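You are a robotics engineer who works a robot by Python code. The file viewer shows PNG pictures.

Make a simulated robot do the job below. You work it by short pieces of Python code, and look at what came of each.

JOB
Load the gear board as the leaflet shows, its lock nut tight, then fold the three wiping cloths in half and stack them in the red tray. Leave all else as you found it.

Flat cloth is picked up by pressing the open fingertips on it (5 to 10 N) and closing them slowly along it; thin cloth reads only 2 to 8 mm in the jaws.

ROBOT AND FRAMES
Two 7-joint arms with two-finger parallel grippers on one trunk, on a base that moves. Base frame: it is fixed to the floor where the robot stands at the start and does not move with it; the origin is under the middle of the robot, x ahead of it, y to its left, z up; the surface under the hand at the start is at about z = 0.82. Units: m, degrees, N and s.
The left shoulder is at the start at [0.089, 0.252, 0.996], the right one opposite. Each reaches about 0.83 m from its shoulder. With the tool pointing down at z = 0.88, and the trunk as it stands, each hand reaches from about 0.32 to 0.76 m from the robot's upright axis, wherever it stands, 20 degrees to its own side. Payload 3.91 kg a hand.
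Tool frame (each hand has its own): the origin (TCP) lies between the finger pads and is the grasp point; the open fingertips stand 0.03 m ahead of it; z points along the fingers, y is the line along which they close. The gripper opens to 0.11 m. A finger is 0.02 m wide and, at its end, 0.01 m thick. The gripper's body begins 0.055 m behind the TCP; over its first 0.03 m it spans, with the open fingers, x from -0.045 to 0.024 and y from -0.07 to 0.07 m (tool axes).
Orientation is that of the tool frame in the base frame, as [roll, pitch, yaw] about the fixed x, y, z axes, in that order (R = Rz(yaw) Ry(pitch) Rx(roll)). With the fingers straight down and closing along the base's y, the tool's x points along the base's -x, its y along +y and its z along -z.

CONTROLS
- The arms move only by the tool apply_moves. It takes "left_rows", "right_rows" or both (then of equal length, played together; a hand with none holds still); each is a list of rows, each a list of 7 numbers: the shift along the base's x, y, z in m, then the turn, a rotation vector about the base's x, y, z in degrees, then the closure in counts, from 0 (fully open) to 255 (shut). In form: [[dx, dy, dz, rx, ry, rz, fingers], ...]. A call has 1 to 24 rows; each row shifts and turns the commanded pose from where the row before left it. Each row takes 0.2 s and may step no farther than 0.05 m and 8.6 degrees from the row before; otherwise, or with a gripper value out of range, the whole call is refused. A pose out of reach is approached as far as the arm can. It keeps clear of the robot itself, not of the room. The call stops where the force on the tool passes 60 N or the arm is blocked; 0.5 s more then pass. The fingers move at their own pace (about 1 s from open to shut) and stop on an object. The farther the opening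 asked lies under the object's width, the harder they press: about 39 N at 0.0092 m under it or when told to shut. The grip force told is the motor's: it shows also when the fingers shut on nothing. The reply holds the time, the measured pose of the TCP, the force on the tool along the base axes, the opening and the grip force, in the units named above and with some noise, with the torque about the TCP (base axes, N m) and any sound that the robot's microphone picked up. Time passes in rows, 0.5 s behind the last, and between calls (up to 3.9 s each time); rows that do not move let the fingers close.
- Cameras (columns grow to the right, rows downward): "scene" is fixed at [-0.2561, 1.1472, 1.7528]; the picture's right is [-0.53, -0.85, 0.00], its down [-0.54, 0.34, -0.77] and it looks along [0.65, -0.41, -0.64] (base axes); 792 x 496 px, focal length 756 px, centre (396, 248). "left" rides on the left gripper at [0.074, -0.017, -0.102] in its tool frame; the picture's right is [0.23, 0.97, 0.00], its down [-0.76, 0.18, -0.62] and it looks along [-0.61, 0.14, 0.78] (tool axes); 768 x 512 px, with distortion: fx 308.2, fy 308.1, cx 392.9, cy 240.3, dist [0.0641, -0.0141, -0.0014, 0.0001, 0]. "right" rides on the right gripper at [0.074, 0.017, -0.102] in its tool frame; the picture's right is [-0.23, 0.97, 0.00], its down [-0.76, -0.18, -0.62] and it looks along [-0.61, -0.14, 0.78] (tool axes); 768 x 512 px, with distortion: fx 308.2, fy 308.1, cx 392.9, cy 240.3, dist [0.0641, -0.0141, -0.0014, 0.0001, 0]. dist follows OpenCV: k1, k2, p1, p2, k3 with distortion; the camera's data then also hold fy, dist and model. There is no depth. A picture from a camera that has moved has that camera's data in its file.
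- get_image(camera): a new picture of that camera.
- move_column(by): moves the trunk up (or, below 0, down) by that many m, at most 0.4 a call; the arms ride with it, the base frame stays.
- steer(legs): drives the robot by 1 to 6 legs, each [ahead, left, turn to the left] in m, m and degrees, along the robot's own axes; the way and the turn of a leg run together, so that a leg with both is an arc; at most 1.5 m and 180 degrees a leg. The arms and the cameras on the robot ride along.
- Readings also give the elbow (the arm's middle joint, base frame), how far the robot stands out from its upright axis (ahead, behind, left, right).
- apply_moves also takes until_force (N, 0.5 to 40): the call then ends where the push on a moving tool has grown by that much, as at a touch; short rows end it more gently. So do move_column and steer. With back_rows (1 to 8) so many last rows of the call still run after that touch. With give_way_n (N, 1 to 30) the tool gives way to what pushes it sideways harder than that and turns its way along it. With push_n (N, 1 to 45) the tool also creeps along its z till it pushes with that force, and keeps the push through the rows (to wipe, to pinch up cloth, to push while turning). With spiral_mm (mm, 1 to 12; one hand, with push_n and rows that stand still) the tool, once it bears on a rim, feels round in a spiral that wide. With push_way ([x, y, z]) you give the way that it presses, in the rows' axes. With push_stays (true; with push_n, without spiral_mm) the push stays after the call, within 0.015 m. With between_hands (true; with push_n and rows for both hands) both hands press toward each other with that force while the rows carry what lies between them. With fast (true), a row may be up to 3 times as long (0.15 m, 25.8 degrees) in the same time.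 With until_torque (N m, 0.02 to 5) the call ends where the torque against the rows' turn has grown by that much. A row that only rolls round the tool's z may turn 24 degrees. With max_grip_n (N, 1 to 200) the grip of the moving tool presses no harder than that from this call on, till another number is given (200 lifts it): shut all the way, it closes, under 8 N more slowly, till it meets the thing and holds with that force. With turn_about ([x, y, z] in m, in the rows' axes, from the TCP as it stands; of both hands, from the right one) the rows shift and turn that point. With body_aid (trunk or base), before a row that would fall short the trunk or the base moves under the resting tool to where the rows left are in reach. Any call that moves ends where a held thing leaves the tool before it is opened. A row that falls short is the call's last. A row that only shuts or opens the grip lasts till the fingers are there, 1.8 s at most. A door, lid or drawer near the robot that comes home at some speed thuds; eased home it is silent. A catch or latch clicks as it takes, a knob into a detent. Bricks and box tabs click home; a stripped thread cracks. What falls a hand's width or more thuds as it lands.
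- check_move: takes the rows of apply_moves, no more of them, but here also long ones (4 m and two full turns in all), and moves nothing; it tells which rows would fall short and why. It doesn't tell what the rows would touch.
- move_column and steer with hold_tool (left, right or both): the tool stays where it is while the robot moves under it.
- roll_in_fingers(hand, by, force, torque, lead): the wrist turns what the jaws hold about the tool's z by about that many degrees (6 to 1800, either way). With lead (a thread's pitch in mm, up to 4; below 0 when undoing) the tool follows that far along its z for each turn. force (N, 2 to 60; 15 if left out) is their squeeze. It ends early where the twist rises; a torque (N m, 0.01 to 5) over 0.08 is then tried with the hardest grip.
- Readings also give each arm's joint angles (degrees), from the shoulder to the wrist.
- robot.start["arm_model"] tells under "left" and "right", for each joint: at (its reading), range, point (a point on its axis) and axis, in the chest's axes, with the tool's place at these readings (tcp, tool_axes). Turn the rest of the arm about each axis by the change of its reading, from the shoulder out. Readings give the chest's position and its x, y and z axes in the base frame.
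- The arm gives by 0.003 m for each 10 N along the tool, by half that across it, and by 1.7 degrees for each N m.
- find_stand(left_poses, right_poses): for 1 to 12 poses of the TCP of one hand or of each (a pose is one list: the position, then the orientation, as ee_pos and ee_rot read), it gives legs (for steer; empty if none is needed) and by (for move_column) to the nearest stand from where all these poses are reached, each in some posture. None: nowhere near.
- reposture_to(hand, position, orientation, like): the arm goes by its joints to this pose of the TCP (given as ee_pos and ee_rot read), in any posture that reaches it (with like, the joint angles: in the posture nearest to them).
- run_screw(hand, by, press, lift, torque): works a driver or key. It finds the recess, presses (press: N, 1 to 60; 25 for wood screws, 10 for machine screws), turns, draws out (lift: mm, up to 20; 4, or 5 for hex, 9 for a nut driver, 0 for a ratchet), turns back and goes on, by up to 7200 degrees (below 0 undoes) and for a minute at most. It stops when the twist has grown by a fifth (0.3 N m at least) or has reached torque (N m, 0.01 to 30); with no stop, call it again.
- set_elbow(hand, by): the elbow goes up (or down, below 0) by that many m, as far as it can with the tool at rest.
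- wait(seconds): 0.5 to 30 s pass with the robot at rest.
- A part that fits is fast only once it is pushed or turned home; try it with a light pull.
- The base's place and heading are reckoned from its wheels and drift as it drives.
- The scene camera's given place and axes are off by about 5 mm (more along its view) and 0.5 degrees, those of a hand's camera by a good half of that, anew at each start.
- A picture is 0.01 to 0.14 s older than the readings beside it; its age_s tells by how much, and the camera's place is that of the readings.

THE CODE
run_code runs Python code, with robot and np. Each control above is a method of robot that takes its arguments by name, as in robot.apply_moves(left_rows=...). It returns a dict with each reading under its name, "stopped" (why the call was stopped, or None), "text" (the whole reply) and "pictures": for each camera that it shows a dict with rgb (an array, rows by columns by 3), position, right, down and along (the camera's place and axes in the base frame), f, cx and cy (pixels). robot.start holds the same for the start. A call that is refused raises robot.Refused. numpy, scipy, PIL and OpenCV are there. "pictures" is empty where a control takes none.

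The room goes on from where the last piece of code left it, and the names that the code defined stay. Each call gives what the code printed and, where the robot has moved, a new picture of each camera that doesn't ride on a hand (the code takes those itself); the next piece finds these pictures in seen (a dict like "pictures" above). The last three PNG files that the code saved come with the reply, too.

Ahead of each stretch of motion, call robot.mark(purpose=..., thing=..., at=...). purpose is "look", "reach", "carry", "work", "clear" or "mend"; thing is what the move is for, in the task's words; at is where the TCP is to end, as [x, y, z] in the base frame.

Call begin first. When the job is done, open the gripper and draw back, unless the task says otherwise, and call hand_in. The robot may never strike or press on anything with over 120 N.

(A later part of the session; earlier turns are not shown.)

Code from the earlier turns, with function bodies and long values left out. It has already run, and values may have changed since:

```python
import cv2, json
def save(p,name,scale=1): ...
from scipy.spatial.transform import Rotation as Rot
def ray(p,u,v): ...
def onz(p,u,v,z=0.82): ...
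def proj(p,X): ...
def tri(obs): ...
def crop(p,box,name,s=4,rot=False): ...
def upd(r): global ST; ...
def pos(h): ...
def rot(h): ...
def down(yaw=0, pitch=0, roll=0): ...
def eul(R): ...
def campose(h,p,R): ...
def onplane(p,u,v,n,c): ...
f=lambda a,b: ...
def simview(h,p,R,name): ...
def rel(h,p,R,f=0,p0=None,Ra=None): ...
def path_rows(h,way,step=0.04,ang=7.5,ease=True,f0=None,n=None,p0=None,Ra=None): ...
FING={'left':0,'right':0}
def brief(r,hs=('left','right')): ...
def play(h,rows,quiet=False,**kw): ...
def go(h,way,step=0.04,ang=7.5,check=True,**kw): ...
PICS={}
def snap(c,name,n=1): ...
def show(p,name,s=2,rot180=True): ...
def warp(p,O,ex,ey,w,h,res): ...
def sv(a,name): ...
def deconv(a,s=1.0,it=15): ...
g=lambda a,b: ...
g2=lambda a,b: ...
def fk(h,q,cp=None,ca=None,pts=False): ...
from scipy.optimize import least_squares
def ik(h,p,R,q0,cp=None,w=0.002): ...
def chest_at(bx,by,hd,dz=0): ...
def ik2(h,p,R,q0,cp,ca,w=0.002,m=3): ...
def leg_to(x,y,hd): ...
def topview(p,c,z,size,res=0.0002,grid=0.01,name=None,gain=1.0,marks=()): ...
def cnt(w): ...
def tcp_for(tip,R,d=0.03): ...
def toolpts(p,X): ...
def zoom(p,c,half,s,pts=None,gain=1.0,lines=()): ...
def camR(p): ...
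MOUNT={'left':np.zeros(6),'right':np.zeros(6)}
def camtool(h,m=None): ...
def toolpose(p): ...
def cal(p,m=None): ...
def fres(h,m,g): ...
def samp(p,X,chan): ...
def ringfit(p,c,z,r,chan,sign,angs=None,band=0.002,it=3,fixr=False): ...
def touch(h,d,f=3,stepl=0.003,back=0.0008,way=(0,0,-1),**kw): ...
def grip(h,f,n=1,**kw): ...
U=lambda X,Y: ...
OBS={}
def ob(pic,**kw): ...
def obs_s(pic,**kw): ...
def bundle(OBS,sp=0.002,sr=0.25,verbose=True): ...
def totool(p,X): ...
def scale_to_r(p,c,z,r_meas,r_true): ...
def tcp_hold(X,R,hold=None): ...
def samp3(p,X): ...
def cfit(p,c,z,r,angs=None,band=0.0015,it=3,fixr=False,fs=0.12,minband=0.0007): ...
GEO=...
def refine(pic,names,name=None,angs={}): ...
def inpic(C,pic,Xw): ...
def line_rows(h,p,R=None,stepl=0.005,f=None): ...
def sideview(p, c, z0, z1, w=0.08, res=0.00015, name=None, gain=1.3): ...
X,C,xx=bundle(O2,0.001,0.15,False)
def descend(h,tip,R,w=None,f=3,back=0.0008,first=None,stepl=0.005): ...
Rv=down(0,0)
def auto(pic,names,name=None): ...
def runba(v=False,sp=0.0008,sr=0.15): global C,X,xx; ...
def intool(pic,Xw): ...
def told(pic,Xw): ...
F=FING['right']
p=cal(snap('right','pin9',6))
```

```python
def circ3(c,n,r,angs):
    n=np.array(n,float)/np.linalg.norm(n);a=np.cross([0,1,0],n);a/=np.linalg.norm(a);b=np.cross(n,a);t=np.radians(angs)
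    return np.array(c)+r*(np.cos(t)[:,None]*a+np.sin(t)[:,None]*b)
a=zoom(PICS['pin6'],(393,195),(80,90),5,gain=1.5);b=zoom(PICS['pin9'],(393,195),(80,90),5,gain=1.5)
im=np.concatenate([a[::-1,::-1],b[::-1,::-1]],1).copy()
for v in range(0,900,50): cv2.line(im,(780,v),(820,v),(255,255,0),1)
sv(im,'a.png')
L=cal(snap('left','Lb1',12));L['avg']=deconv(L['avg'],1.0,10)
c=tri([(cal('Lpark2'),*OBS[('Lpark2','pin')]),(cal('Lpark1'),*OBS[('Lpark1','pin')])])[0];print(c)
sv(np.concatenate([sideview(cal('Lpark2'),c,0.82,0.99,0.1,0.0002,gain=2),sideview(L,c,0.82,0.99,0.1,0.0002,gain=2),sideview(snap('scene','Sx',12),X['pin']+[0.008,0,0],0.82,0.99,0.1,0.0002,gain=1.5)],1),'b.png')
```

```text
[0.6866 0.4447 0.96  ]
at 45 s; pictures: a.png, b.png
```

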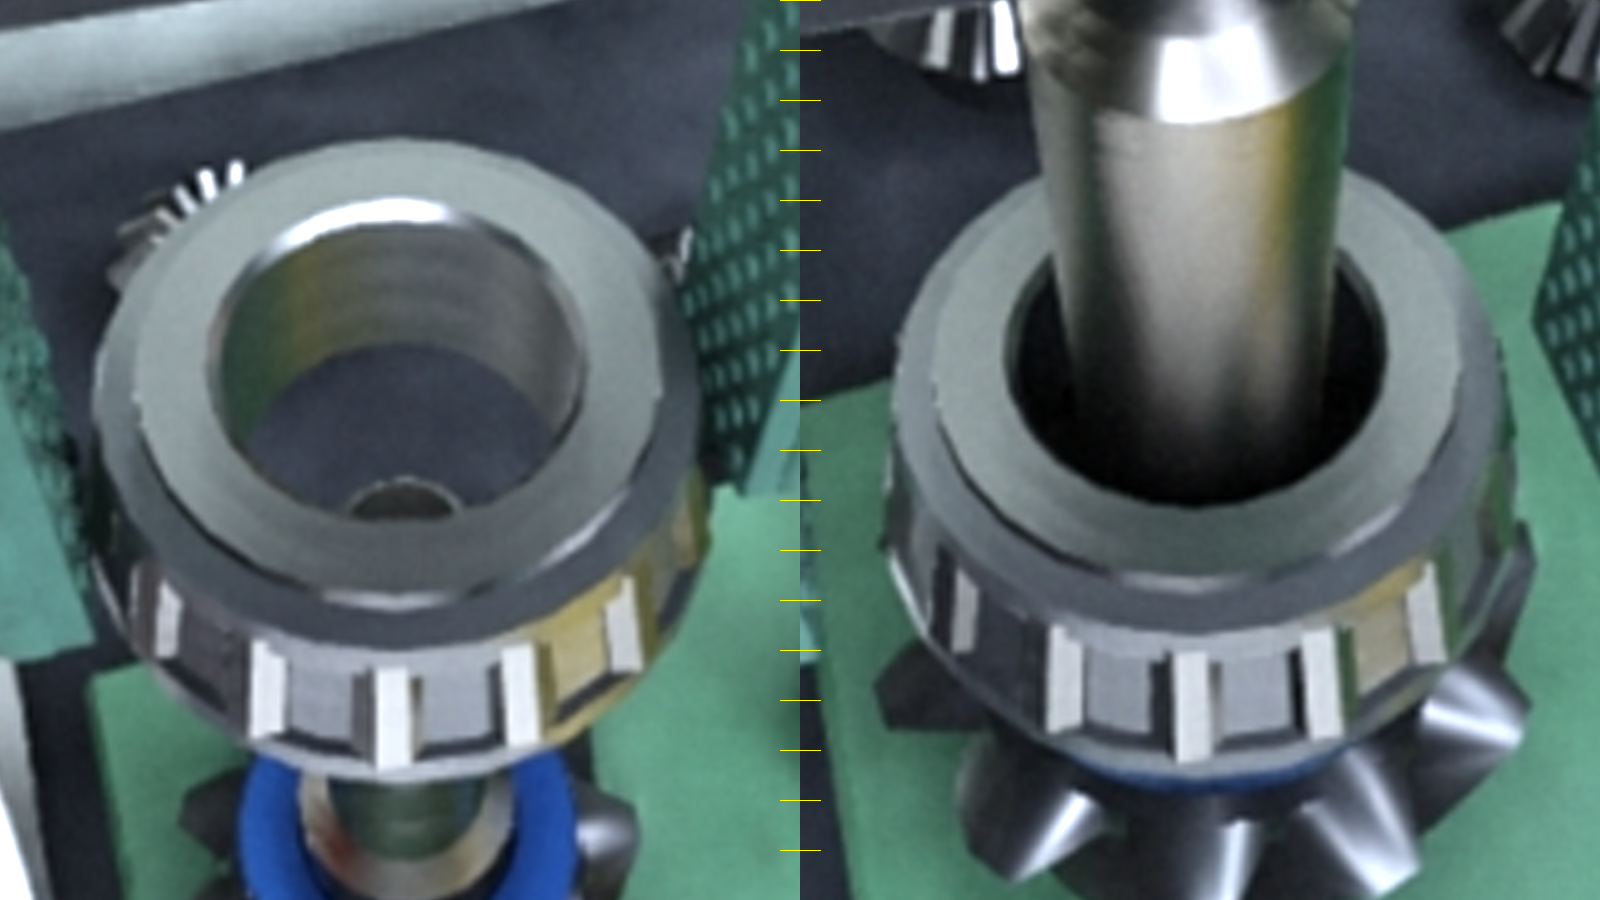

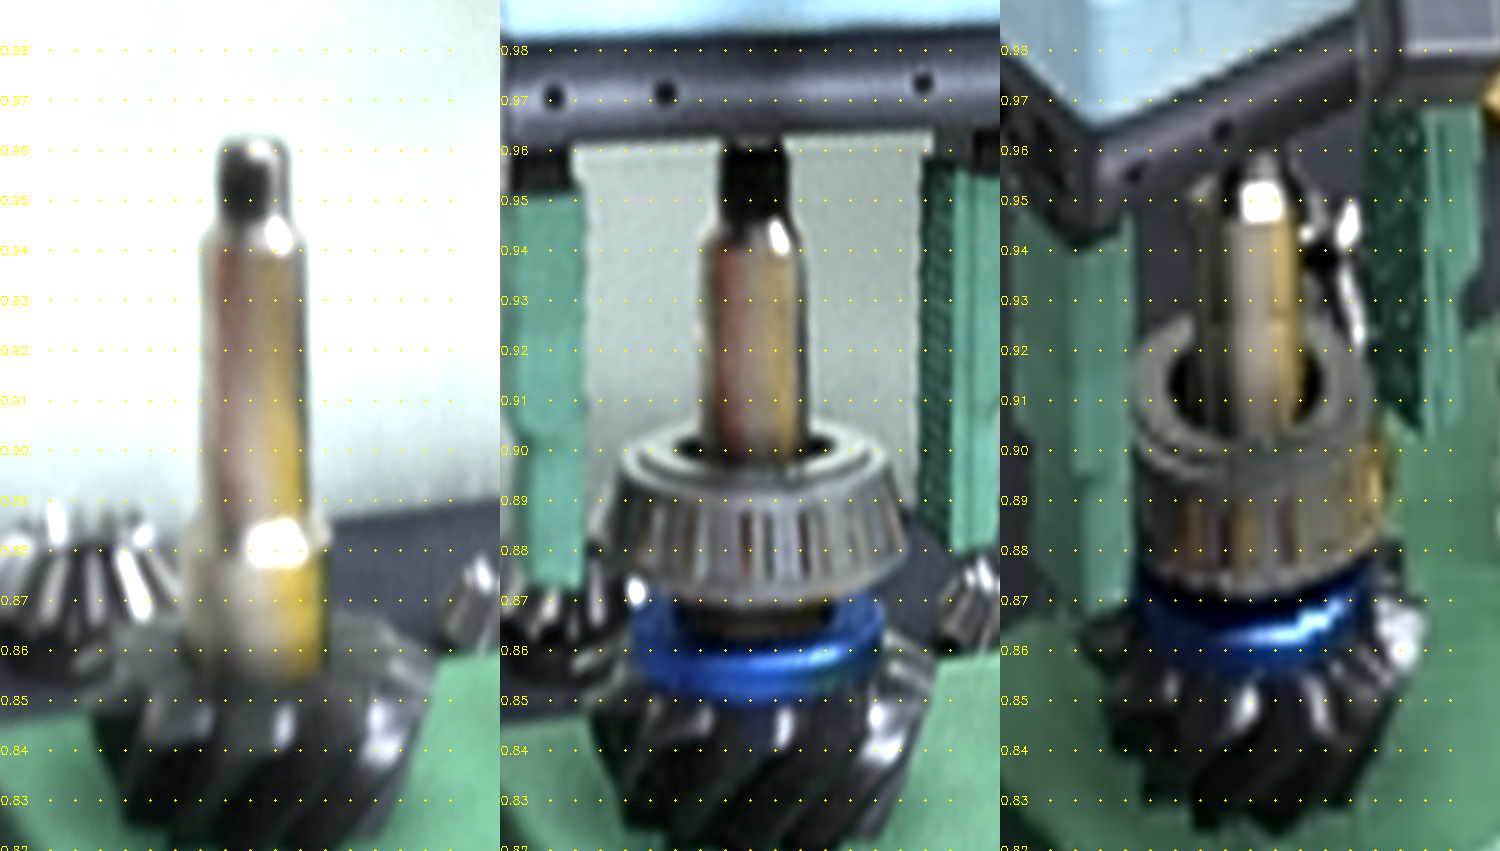

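```python
robot.mark(purpose='mend',thing='large bearing',at=[0.673,0.441,0.927])
F=FING['right'];c=cnt(0.030)
play('right',[[-0.001,0,0.014,0,0,0,F],[-0.002,0,0.013,0,0,0,F],[-0.001,0,0.001,0,0,0,cnt(0.06)],[0,0,0,0,0,0,c]])
r=play('right',[[0,0,-0.002,0,0,0,c]]*12,until_force=8)
p=cal(snap('right','pin10',4));show(p,'a.png')
def lside(name,nm='Lx'):
    L=cal(snap('left',nm,10));L['avg']=deconv(L['avg'],1.0,10)
    return sideview(L,[0.6866,0.4447],0.82,0.99,0.1,0.0002,name,gain=1.7)
lside('b.png');
```

```text
t=46.0 stopped=None
 right pos [0.6728, 0.4407, 0.9484] rot [179.9, 0.2, -179.8] F [0.0, 0.0, 0.0] T [0.0, 0.01, 0.0] w 0.0299 g 0.0
   q [123.3, 27.0, -86.7, 75.1, -88.8, 95.1, -91.6]
 right joints allow a turn about the tool's z of: [260.0, -80.0]
t=49.0 stopped=stopped in row 12 (right hand): the force on the tool changed by as much as was asked; the commanded pose now lies on the row's line, as far along as the tool got
 right pos [0.6725, 0.4408, 0.9312] rot [-180.0, 0.2, -179.9] F [0.3, 0.3, 0.6] T [0.0, -0.04, 0.02] w 0.0299 g 0.0
   q [121.8, 27.1, -87.2, 75.5, -89.9, 93.7, -91.4]
 right joints allow a turn about the tool's z of: [260.0, -80.0] | stopped in row 12 (right hand): the force on the tool changed by as much as was asked; the commanded pose now lies on the row's line, as far along as the tool got
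at 49 s; pictures: scene, a.png, b.png
```

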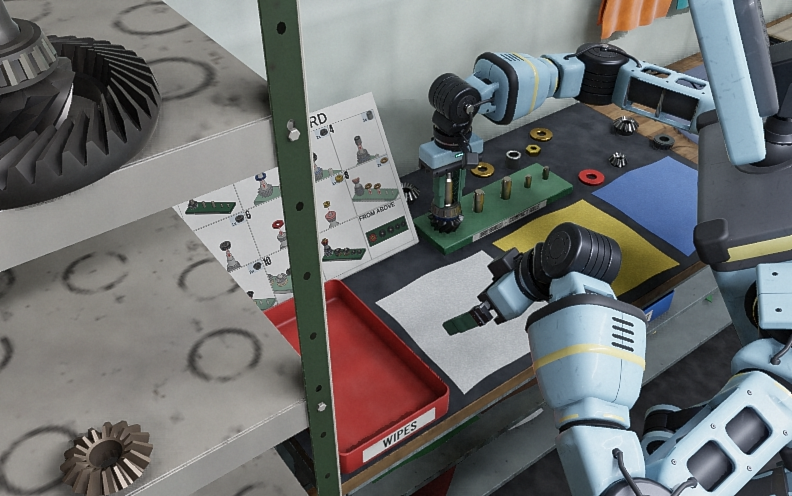

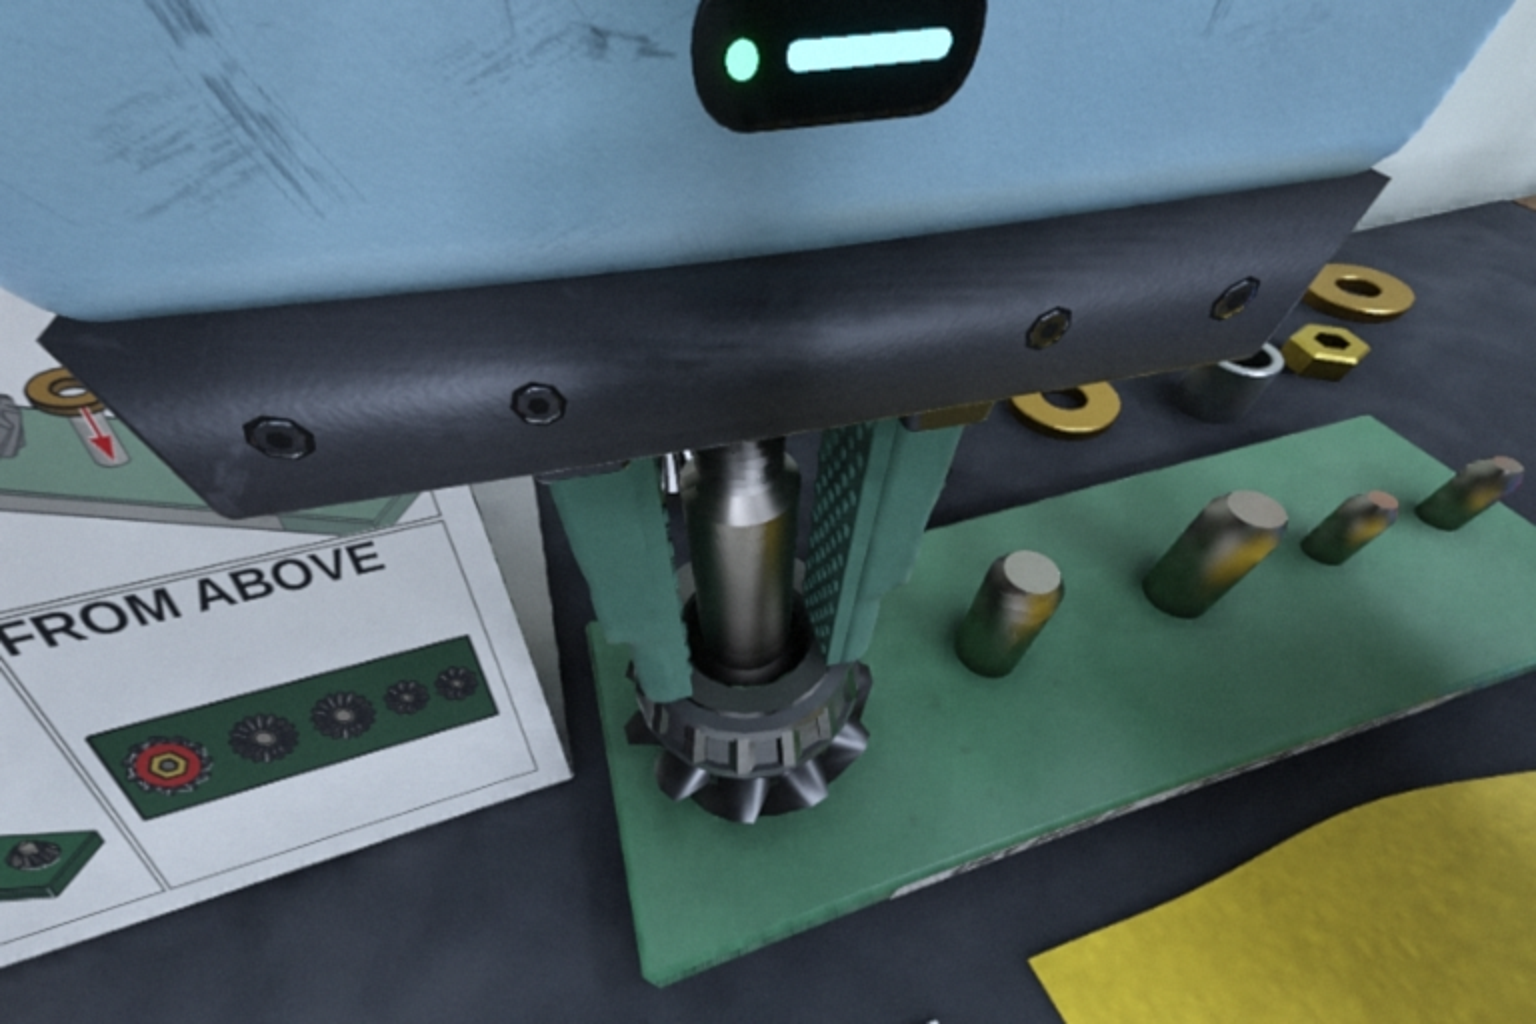

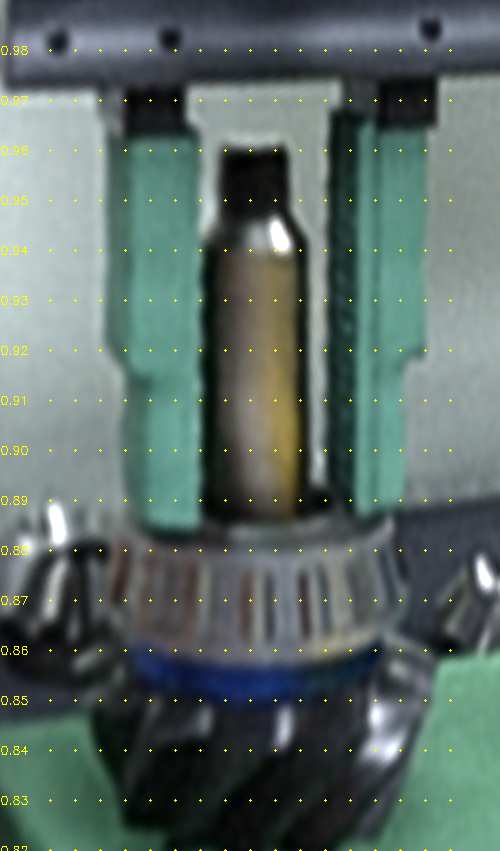

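```python
def leave_pin(Rt,f):
    p0=pos('right')
    return [([p0[0],p0[1],1.008],rot('right'),f),([0.683,0.40,1.025],Rt,f)]
f=cnt(0.048)
way=leave_pin(Rv,f)+[([0.775,0.21,0.955],Rv,f),(tcp_for([0.7936,0.1728,0.866],Rv),Rv,f)]
rows=path_rows('right',way);print(len(rows),(pos('right')+np.cumsum(np.array(rows)[:,:3],0)).round(3)[:5])
robot.mark(purpose='reach',thing='spacer sleeve',at=[0.7936,0.1728,0.856])
go('right',way)
p=cal(snap('right','sp_h',6));show(p,'a.png')
```

```text
12 [[0.672 0.441 0.958]
 [0.672 0.441 0.996]
 [0.675 0.429 1.018]
 [0.687 0.389 1.025]
 [0.701 0.354 1.02 ]]
t=51.8 stopped=None
 right pos [0.7941, 0.1722, 0.8953] rot [-179.9, 0.1, -179.8] F [-0.1, 0.5, 0.2] T [-0.07, -0.02, 0.0] w 0.0478 g 0.1
   q [116.6, 66.3, -85.9, 89.7, -91.7, 90.6, -116.7]
 right joints allow a turn about the tool's z of: [280.0, -50.0]
at 52 s; pictures: scene, a.png
```

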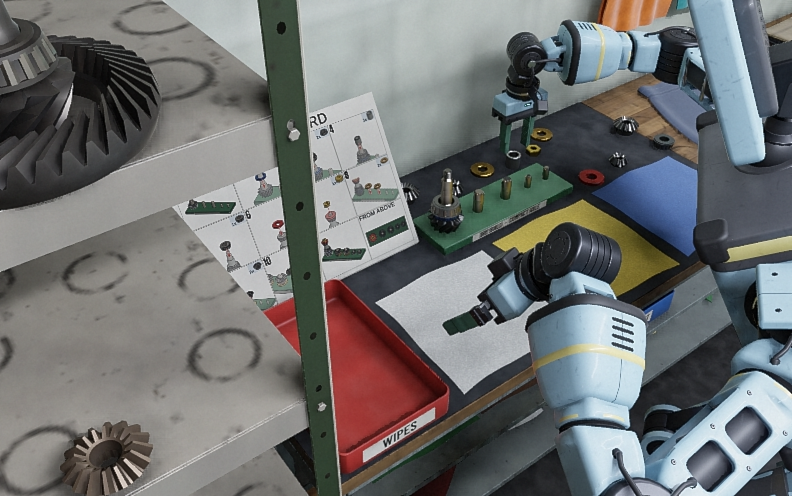

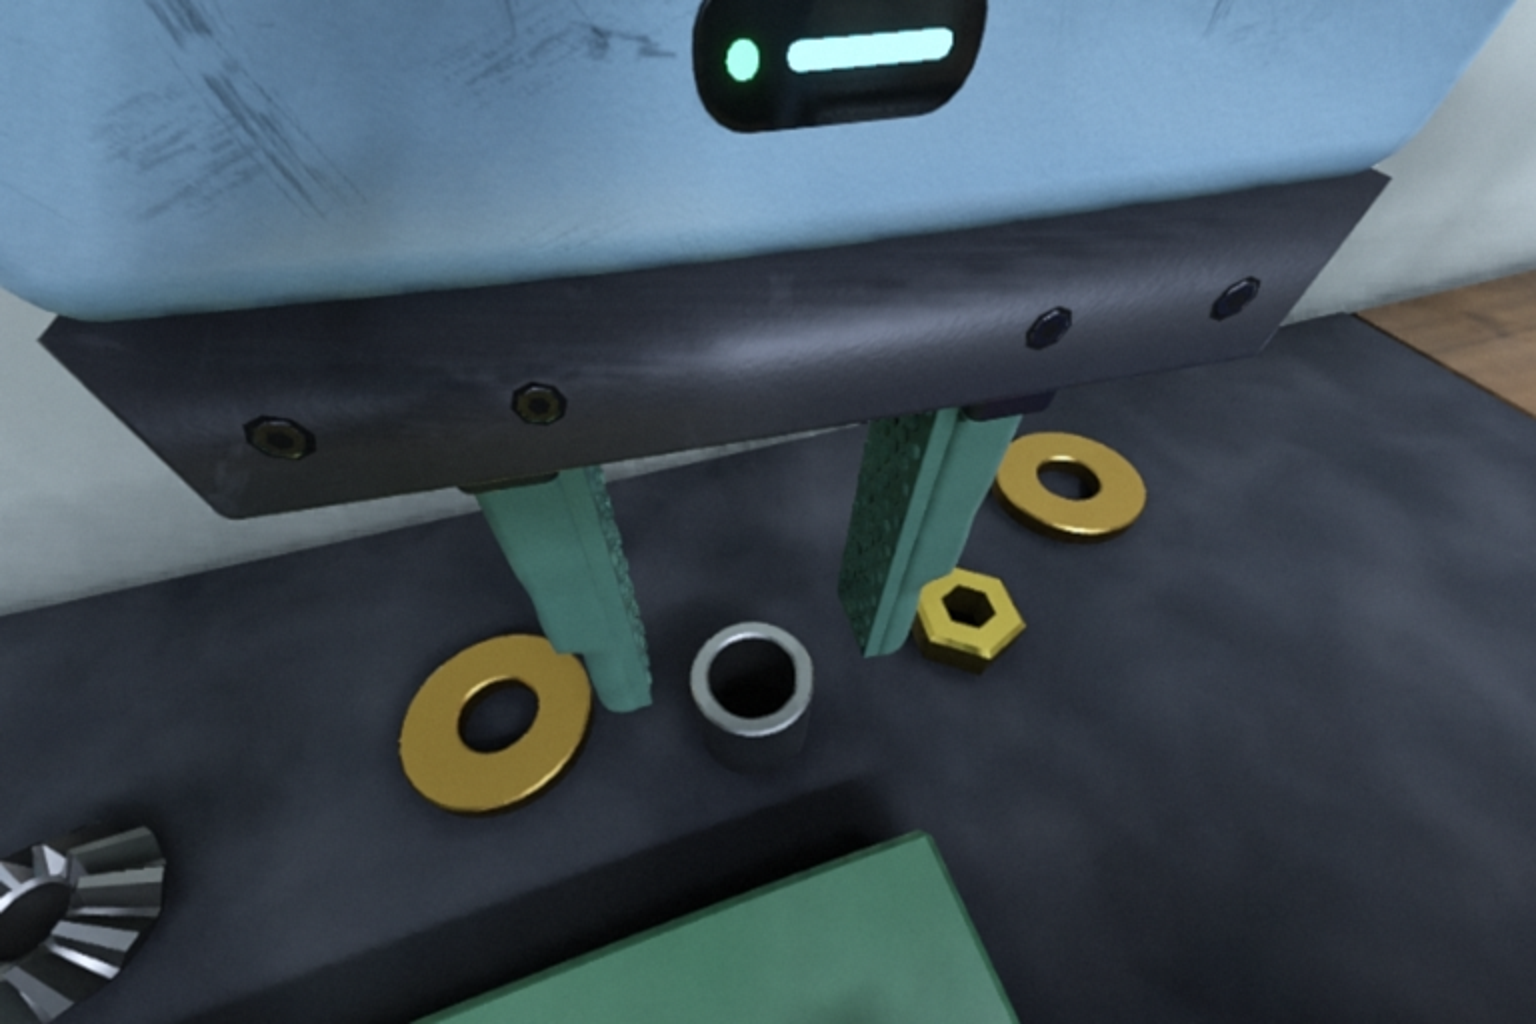

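```python
ob('sp_h',spacer=(752,677),gold1=(498,712),gold2=(1068,478),nut=(969,605),bBR=(930,829),matc=(1349,311))
ob('pin9',p1=(1056,561),p2=(1293,496),p3=(1424,486),gold2=(1381,272),nut=(1357,325),bBR=(1400,401),lBR=(567,777),yc2=(1050,975))
ob('pin10',p1=(1033,572),p2=(1258,510),p3=(1384,499),p4=(1510,465),gold2=(1359,288),nut=(1335,340),bBR=(1368,414),lBR=(573,776),yc2=(1028,960))
GEO.update(p1=(0.888,0.0076),p2=(0.888,0.0076),p3=(0.871,0.0041),p4=(0.871,0.0041),gold1=(0.8285,0.026),gold2=(0.8285,0.026),spacer=(0.8495,0.0159))
MOUNT['right']=xx[:6].copy()
refine('sp_h',['spacer','gold1','gold2'],'a.png',angs={'gold1':np.r_[20:150:3],'gold2':np.r_[-130:0:3],'spacer':np.r_[-110:110:3]})
refine('pin9',['p1','p2','p3']);refine('pin10',['p1','p2','p3'])
for a in ['shim_h','shim_l']:
    p=cal(a);c=onz(p,*OBS[(a,'shim')],0.828);f_=cfit(p,c,0.828,0.0245,np.r_[-80:80:3],band=0.003);print(f_);OBS[(a,'shim')]=tuple(proj(p,np.r_[f_[:2],0.828])[0])
for k in [('pin6','bBL'),('pin2','bBL')]: OBS.pop(k,None)
runba(True);MOUNT['right']=xx[:6].copy()
for a in ['pin2','pin3','pin5','pin6','pin9','pin10']: print(a,told(a,X['pin']),told(a,X['pin']-[0,0,0.08]))
print(told('sp_h',X['spacer']),intool('bL_g',X['bearL']))
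```

```text
sp_h spacer [0.793  0.1721 0.016  0.0001]
sp_h gold1 [0.8089 0.2427 0.0251 0.0001]
sp_h gold2 [0.854  0.0356 0.025  0.0001]
pin9 p1 [0.6838 0.3555 0.0076 0.0001]
pin9 p2 [0.6898 0.2796 0.0076 0.0001]
pin9 p3 [0.694  0.2171 0.0041 0.0001]
pin10 p1 [0.6834 0.3558 0.0076 0.0001]
pin10 p2 [0.6894 0.28   0.0076 0.0001]
pin10 p3 [0.6936 0.2176 0.0041 0.0001]
[ 0.8685 -0.1139  0.0243  0.0001]
[ 0.8697 -0.114   0.0244  0.0001]
mount R [-0.0038 -0.0005  0.0001 -0.3151  0.7022  0.4848  0.0014] L [-0. -0. -0.  0.  0. -0.] cost 78.78858477019105
bL_g [ 0.0006 -0.0002  0.0006 -0.0562  0.0336  0.0736]
bL_h [ 0.0007 -0.0008  0.0005 -0.0887 -0.0502  0.0657]
pin1 [ 0.0001  0.0002 -0.0003  0.1259 -0.1523 -0.1897]
pin10 [-0.0008 -0.0001 -0.0003  0.0796  0.0711 -0.0738]
pin2 [ 0.0002 -0.     -0.0005  0.0567  0.1254 -0.0532]
pin3 [-0.0003 -0.0001 -0.0003  0.0846  0.1538 -0.0932]
pin5 [-0.0011  0.0001 -0.      0.0409  0.1909 -0.0486]
pin6 [ 0.0001 -0.0003 -0.0011  0.0725 -0.0026 -0.1061]
pin9 [-0.0011  0.0001 -0.0001  0.1047  0.1504 -0.067 ]
shim_h [ 0.0007  0.0002  0.0003  0.0137 -0.1013  0.0662]
shim_l [ 0.0003  0.0002  0.0004 -0.004  -0.0583 -0.0075]
sp_h [ 0.0003  0.0008  0.0005  0.081  -0.0723 -0.382 ]
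bBR [0.7502 0.1409 0.8414]
bFR [0.643  0.1333 0.8406]
bc [0.6202 0.1    0.8229]
bearL [0.7365 0.097  0.8424]
gold1 [0.8106 0.2434 0.8279]
gold2 [0.8558 0.0337 0.8266]
lBR [0.6794 0.4999 0.8221]
matc [ 0.9242 -0.1538  0.8216]
nut [0.8078 0.1002 0.8346]
p1 [0.6819 0.3561 0.8877]
p2 [0.6871 0.2815 0.8882]
p3 [0.6913 0.2189 0.8707]
p4 [0.6948 0.1673 0.8709]
pin [0.6768 0.4414 0.9714]
red [0.6601 0.0611 0.8284]
shim [ 0.8688 -0.1135  0.8305]
spacer [0.794  0.1724 0.8493]
yc [0.6135 0.1329 0.825 ]
yc2 [0.6    0.3784 0.8189]
mount [-0.0038 -0.0005  0.0001 -0.3151  0.7022  0.4848  0.0014]
pin2 [0.677  0.4413 0.9721] [0.6771 0.4413 0.8921]
pin3 [0.6774 0.4415 0.972 ] [0.6776 0.4414 0.892 ]
pin5 [0.6781 0.4413 0.9718] [0.6784 0.4412 0.8918]
pin6 [0.6768 0.4416 0.9725] [0.6768 0.4415 0.8925]
pin9 [0.6781 0.4413 0.9717] [0.6783 0.4411 0.8917]
pin10 [0.6778 0.4415 0.9719] [0.6779 0.4414 0.8919]
[0.7936 0.1719 0.8487] [-0.0001  0.001   0.0093]
at 52 s; pictures: a.png
```

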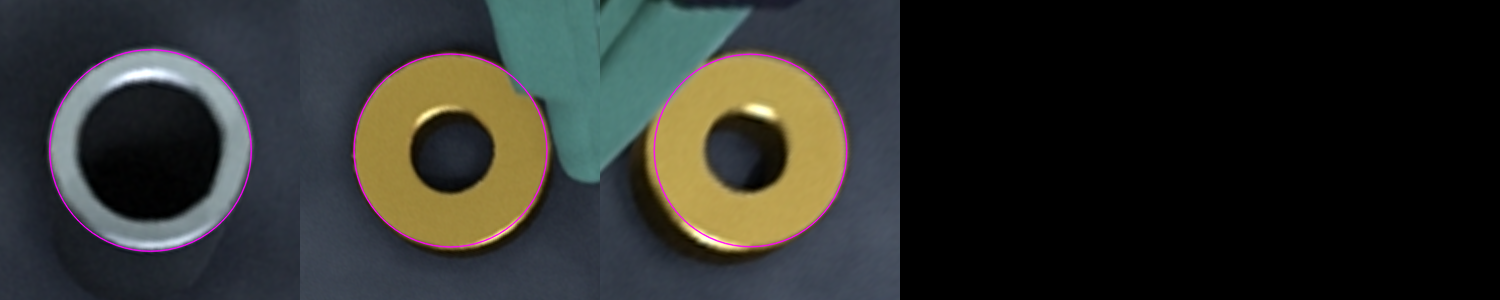

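```python
p=cal('pin10');z=p['tcp'][2]-0.030;print(p['tcp'],z)
a=topview(p,[0.677,0.441],z,0.07,0.0001,0.005,None,2,[(0.677,0.4413,0.0163),(0.677,0.4413,0.0225)])
q=cal('pin6');z2=q['tcp'][2]-0.0088;print(q['tcp'],z2)
f1=cfit(q,q['tcp'][:2],z2,0.0163,np.r_[0:360:4],band=0.0008);f2=cfit(q,q['tcp'][:2],z2,0.0225,np.r_[100:260:3],band=0.001);print(f1,f2,totool(q,np.r_[f1[:2],z2]))
b=topview(q,q['tcp'],z2,0.07,0.0001,0.005,None,2,[f1[:3],f2[:3]])
print(cfit(p,[0.677,0.4413],z,f1[2],np.r_[125:235:2],band=0.0012,fixr=True),cfit(p,[0.677,0.4413],z,f2[2],np.r_[135:225:2],band=0.0012,fixr=True))
sv(np.concatenate([a,b],1),'a.png')
```

```text
[0.6723 0.441  0.9313] 0.9012793216318837
[0.6781 0.4409 1.0129] 1.0041013976796715
[0.6784 0.4413 0.0164 0.0001] [0.677  0.4413 0.0219 0.0002] [-0.0004  0.0004  0.0088]
[0.6773 0.441  0.0164 0.0001] [0.6768 0.441  0.0219 0.0001]
at 52 s; pictures: a.png
```

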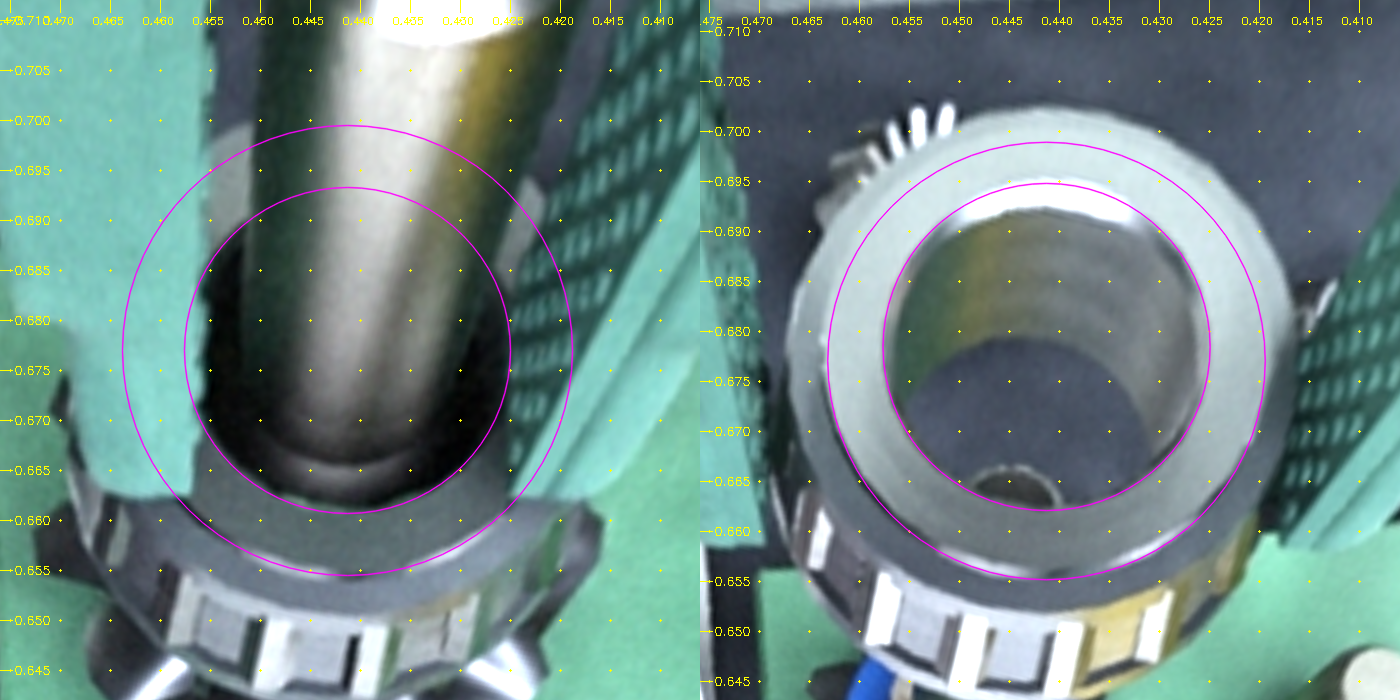

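```python
go('right',[(tcp_for([0.7935,0.1720,0.826],Rv),Rv,cnt(0.046))],step=0.015)
grip('right',cnt(0.018))
p=cal(snap('right','sp_g',6))
z=0.8488;c=np.array([0.7935,0.172])
f1=cfit(p,c,z,0.016,np.r_[-50:50:2,130:230:2],band=0.001);f2=cfit(p,c,z,0.0122,np.r_[100:260:3],band=0.001);print(f1,f2,totool(p,np.r_[f1[:2],z]))
topview(p,c,z,0.05,0.00007,0.005,'a.png',1.5,[f1[:3],f2[:3]]);
```

```text
t=52.9 stopped=None
 right pos [0.7933, 0.1731, 0.8559] rot [-179.9, 0.1, 179.7] F [0.0, 0.2, 0.2] T [-0.02, 0.01, 0.0] w 0.0478 g 0.1
   q [114.4, 65.9, -89.6, 89.2, -92.6, 85.0, -116.0]
 right joints allow a turn about the tool's z of: [280.0, -50.0]
t=53.7 stopped=None
 right pos [0.7934, 0.173, 0.8561] rot [-179.8, 0.2, 179.7] F [0.0, 0.1, 0.5] T [-0.06, -0.02, 0.0] w 0.0310 g 38.6
   q [114.4, 65.9, -89.6, 89.2, -92.6, 85.0, -116.0]
 right joints allow a turn about the tool's z of: [280.0, -50.0]
[0.7945 0.1732 0.016  0.    ] [0.7958 0.1722 0.0132 0.0001] [-0.0009  0.0001  0.0074]
at 54 s; pictures: scene, a.png
```

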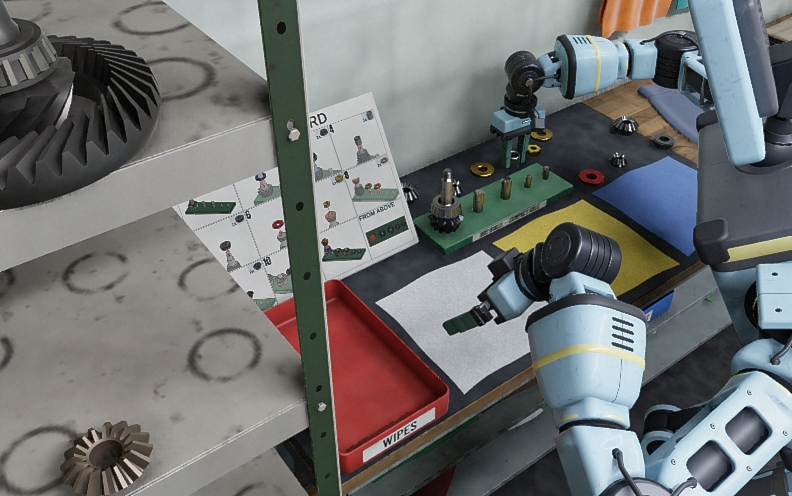

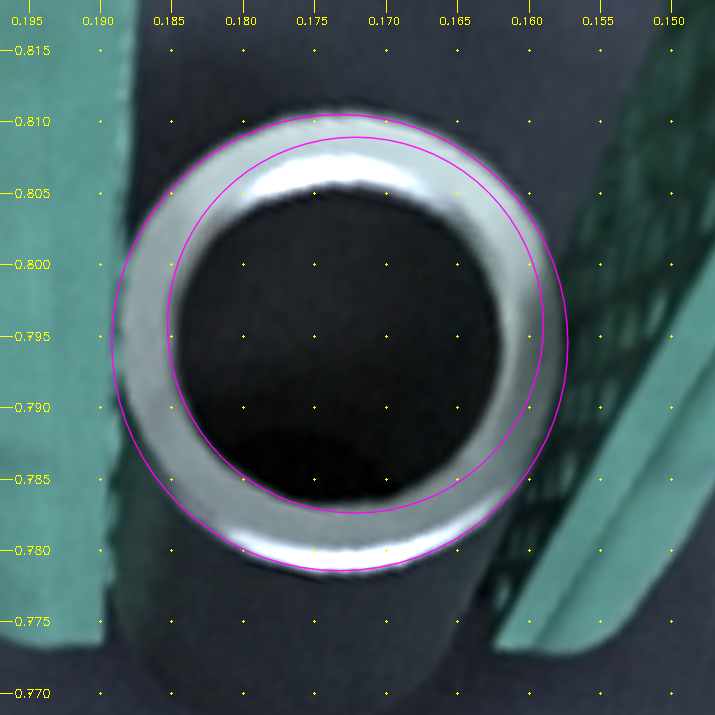

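```python
CMD={h:(pos(h),rot(h)) for h in ('left','right')}
def sync(h): CMD[h]=(pos(h),rot(h))
def addrows(h,rows):
    p,R=CMD[h]
    for r_ in rows: p=p+np.array(r_[:3]);R=Rot.from_rotvec(r_[3:6],degrees=True)*R
    CMD[h]=(p,R)
def play(h,rows,quiet=False,**kw):
    r=None
    for i in range(0,len(rows),24):
        r=upd(robot.apply_moves(**{h+'_rows':rows[i:i+24]},**kw));FING[h]=rows[min(i+23,len(rows)-1)][6]
        if r['stopped'] or kw.get('push_n') or kw.get('give_way_n'): sync(h)
        else: addrows(h,rows[i:i+24])
        if r['stopped']: break
    if not quiet: brief(r,(h,));print('   off cmd',((pos(h)-CMD[h][0])*1000).round(1),(rot(h)*CMD[h][1].inv()).as_rotvec(degrees=True).round(2))
    return r
def go(h,way,step=0.04,ang=7.5,check=True,**kw):
    rows=path_rows(h,way,step,ang,p0=CMD[h][0],Ra=CMD[h][1])
    if check:
        c=robot.check_move(**{h+'_rows':rows[:24]})['text']
        if 'every row' not in c: raise RuntimeError(c)
    return play(h,rows,**kw)
def via_rows(h,pts,R=None,f=None):
    """pts: list of (point, n rows); straight pieces from the commanded pose"""
    p,Ra=CMD[h];R=Ra if R is None else R;rows=[];f=FING[h] if f is None else f
    for k,(t,n) in enumerate(pts):
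        d=(np.array(t,float)-p)/n;rv=(R*Ra.inv()).as_rotvec(degrees=True)/n if k==0 else np.zeros(3)
        rows+=[[float(x) for x in list(d)+list(rv)+[f]]]*n;p=np.array(t,float)
    return rows
def to_pin(xy,zt,R,lift=0.05,mid=None):
    F=FING['right'];p0,Ra=CMD['right']
    way=[(p0+[0,0,lift],Ra,F)]+(mid or [])+[([0.684,0.385,zt+0.006],R,F),(list(xy)+[zt],R,F)]
    return go('right',way)
robot.mark(purpose='carry',thing='spacer sleeve',at=[0.676,0.441,0.937])
to_pin([0.6756,0.4412],1.016,Rv,0.06)
p=cal(snap('right','pin11',8));show(p,'a.png')
```

```text
t=56.5 stopped=None
 right pos [0.6759, 0.4416, 1.0158] rot [179.7, -0.3, 180.0] F [-0.1, 0.0, -1.3] T [0.0, -0.01, 0.01] w 0.0310 g 39.6
   q [128.6, 25.2, -83.6, 70.7, -85.7, 101.5, -93.5]
 right joints allow a turn about the tool's z of: [260.0, -70.0]
   off cmd [ 0.3  0.4 -0.2] [ 0.3  0.3 -0. ]
at 56 s; pictures: scene, a.png
```

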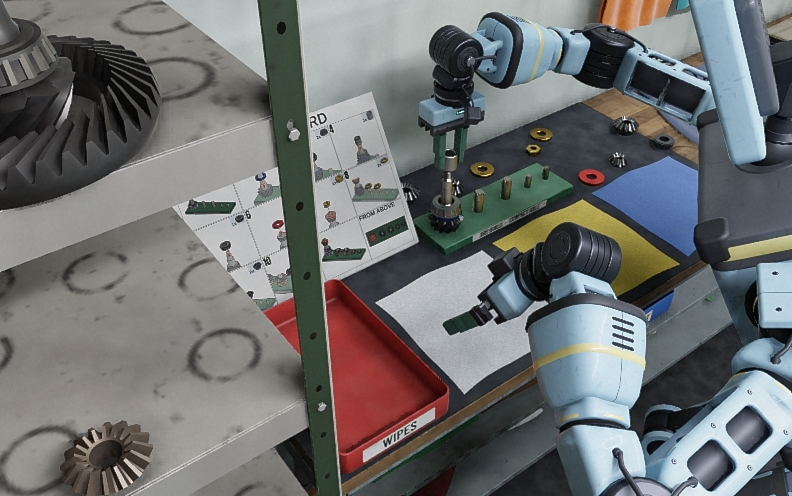

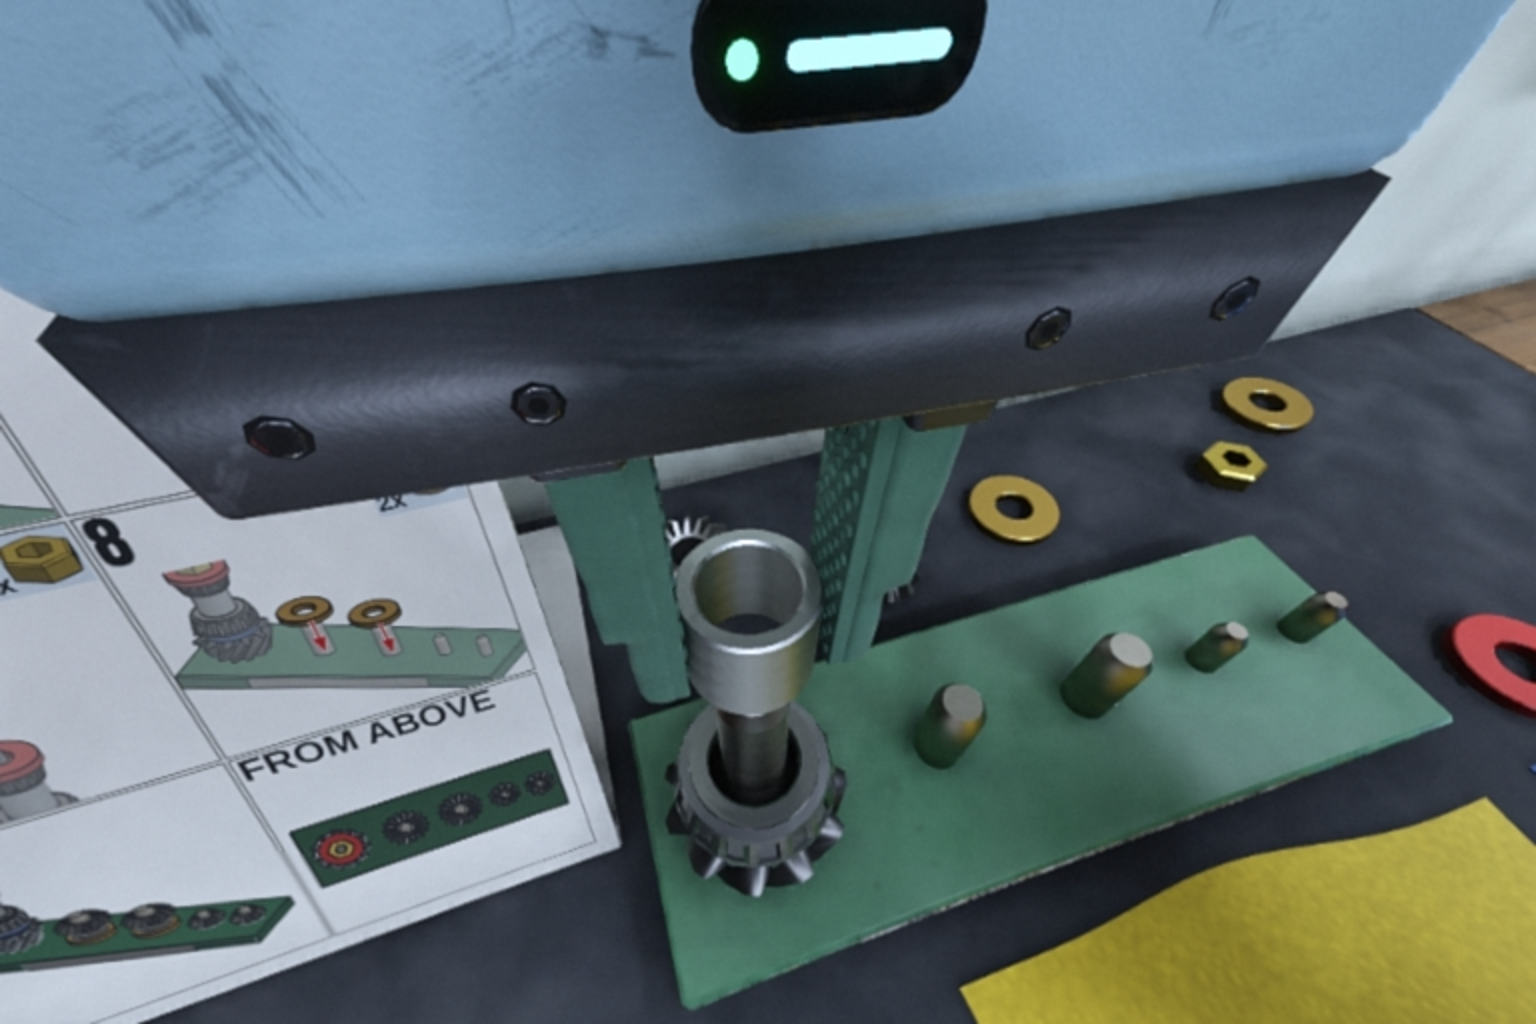

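```python
def locate(pic,names,verbose=True):
    """pose correction of one picture against the adjusted model; returns a function model point -> told frame"""
    p=cal(pic);uv=[]
    for n in names:
        z,r=GEO[n];c=onz(p,*proj(p,X[n])[0],z);an=None
        if n.startswith('gold'): an=np.degrees(np.arctan2(*(c-p['position'])[1::-1]))+np.arange(-100,100,3)
        f_=cfit(p,c,z,r,an,band=0.0025,it=4);uv.append(proj(p,np.r_[f_[:2],z])[0]);OBS[(pic,n)]=tuple(uv[-1])
        if verbose: print('  ',n,f_)
    Xs=np.array([X[n] for n in names]);o=p['position']
    T=lambda d,Y:Rot.from_rotvec(d[3:],degrees=True).apply(np.array(Y)-o)+o+d[:3]
    s=least_squares(lambda d:np.r_[((proj(p,T(d,Xs))-uv)/0.3).ravel(),d[:3]/0.001,d[3:]/0.15],np.zeros(6),x_scale=[.001]*3+[.1]*3,loss='soft_l1')
    if verbose: print('  corr',s.x,'res',s.fun[:-6].round(1))
    return lambda Y:T(s.x,Y)
T=locate('pin11',['p1','p2','p3','p4','gold1']);print(T(X['pin']),T(X['pin']-[0,0,0.05]))
p=cal('pin11');z=p['tcp'][2]-0.0074
f1=cfit(p,p['tcp'],z,0.016,np.r_[-50:50:2,130:230:2],band=0.0015);print(f1,totool(p,np.r_[f1[:2],z]));print('sleeve foot',p['tcp']+p['R'].apply([-0.0011,0.0001,0.0355]))
```

```text
p1 [0.6821 0.356  0.0074 0.0001]
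   p2 [0.6877 0.2807 0.0076 0.0001]
   p3 [0.6918 0.2183 0.0041 0.0001]
   p4 [0.6957 0.1662 0.0041 0.0001]
   gold1 [0.8109 0.2438 0.0256 0.0001]
  corr [-0.      0.      0.0006 -0.0589  0.0363  0.136 ] res [-0.2  0.   0.2  0.   0.4  0.2 -0.1 -0.6 -0.6  0.4]
[0.6767 0.4414 0.972 ] [0.6767 0.4414 0.922 ]
[0.6767 0.4416 0.0159 0.0001] [-0.001   0.0001  0.0074]
sleeve foot [0.6767 0.4418 0.9803]
at 56 s; pictures: none, as the robot has not moved
```

```python
rows=via_rows('right',[([0.6756,0.4412,0.992],4),([0.6757,0.4412,0.978],5),([0.6761,0.4411,0.942],7),([0.6762,0.4411,0.932],4)],Rv)
r=play('right',rows,until_force=6)
p=cal(snap('right','pin12',4));show(p,'a.png');lside('b.png');
```

```text
t=61.2 stopped=stopped in row 20 (right hand): the force on the tool changed by as much as was asked; the commanded pose now lies on the row's line, as far along as the tool got
 right pos [0.6768, 0.441, 0.9385] rot [179.7, -0.3, -179.9] F [-0.1, 0.3, 0.5] T [-0.01, -0.07, 0.01] w 0.0307 g 38.8
   q [121.6, 27.0, -85.8, 74.2, -89.9, 94.7, -92.5]
 right joints allow a turn about the tool's z of: [260.0, -80.0] | stopped in row 20 (right hand): the force on the tool changed by as much as was asked; the commanded pose now lies on the row's line, as far along as the tool got
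   off cmd [0. 0. 0.] [0. 0. 0.]
at 61 s; pictures: scene, a.png, b.png
```

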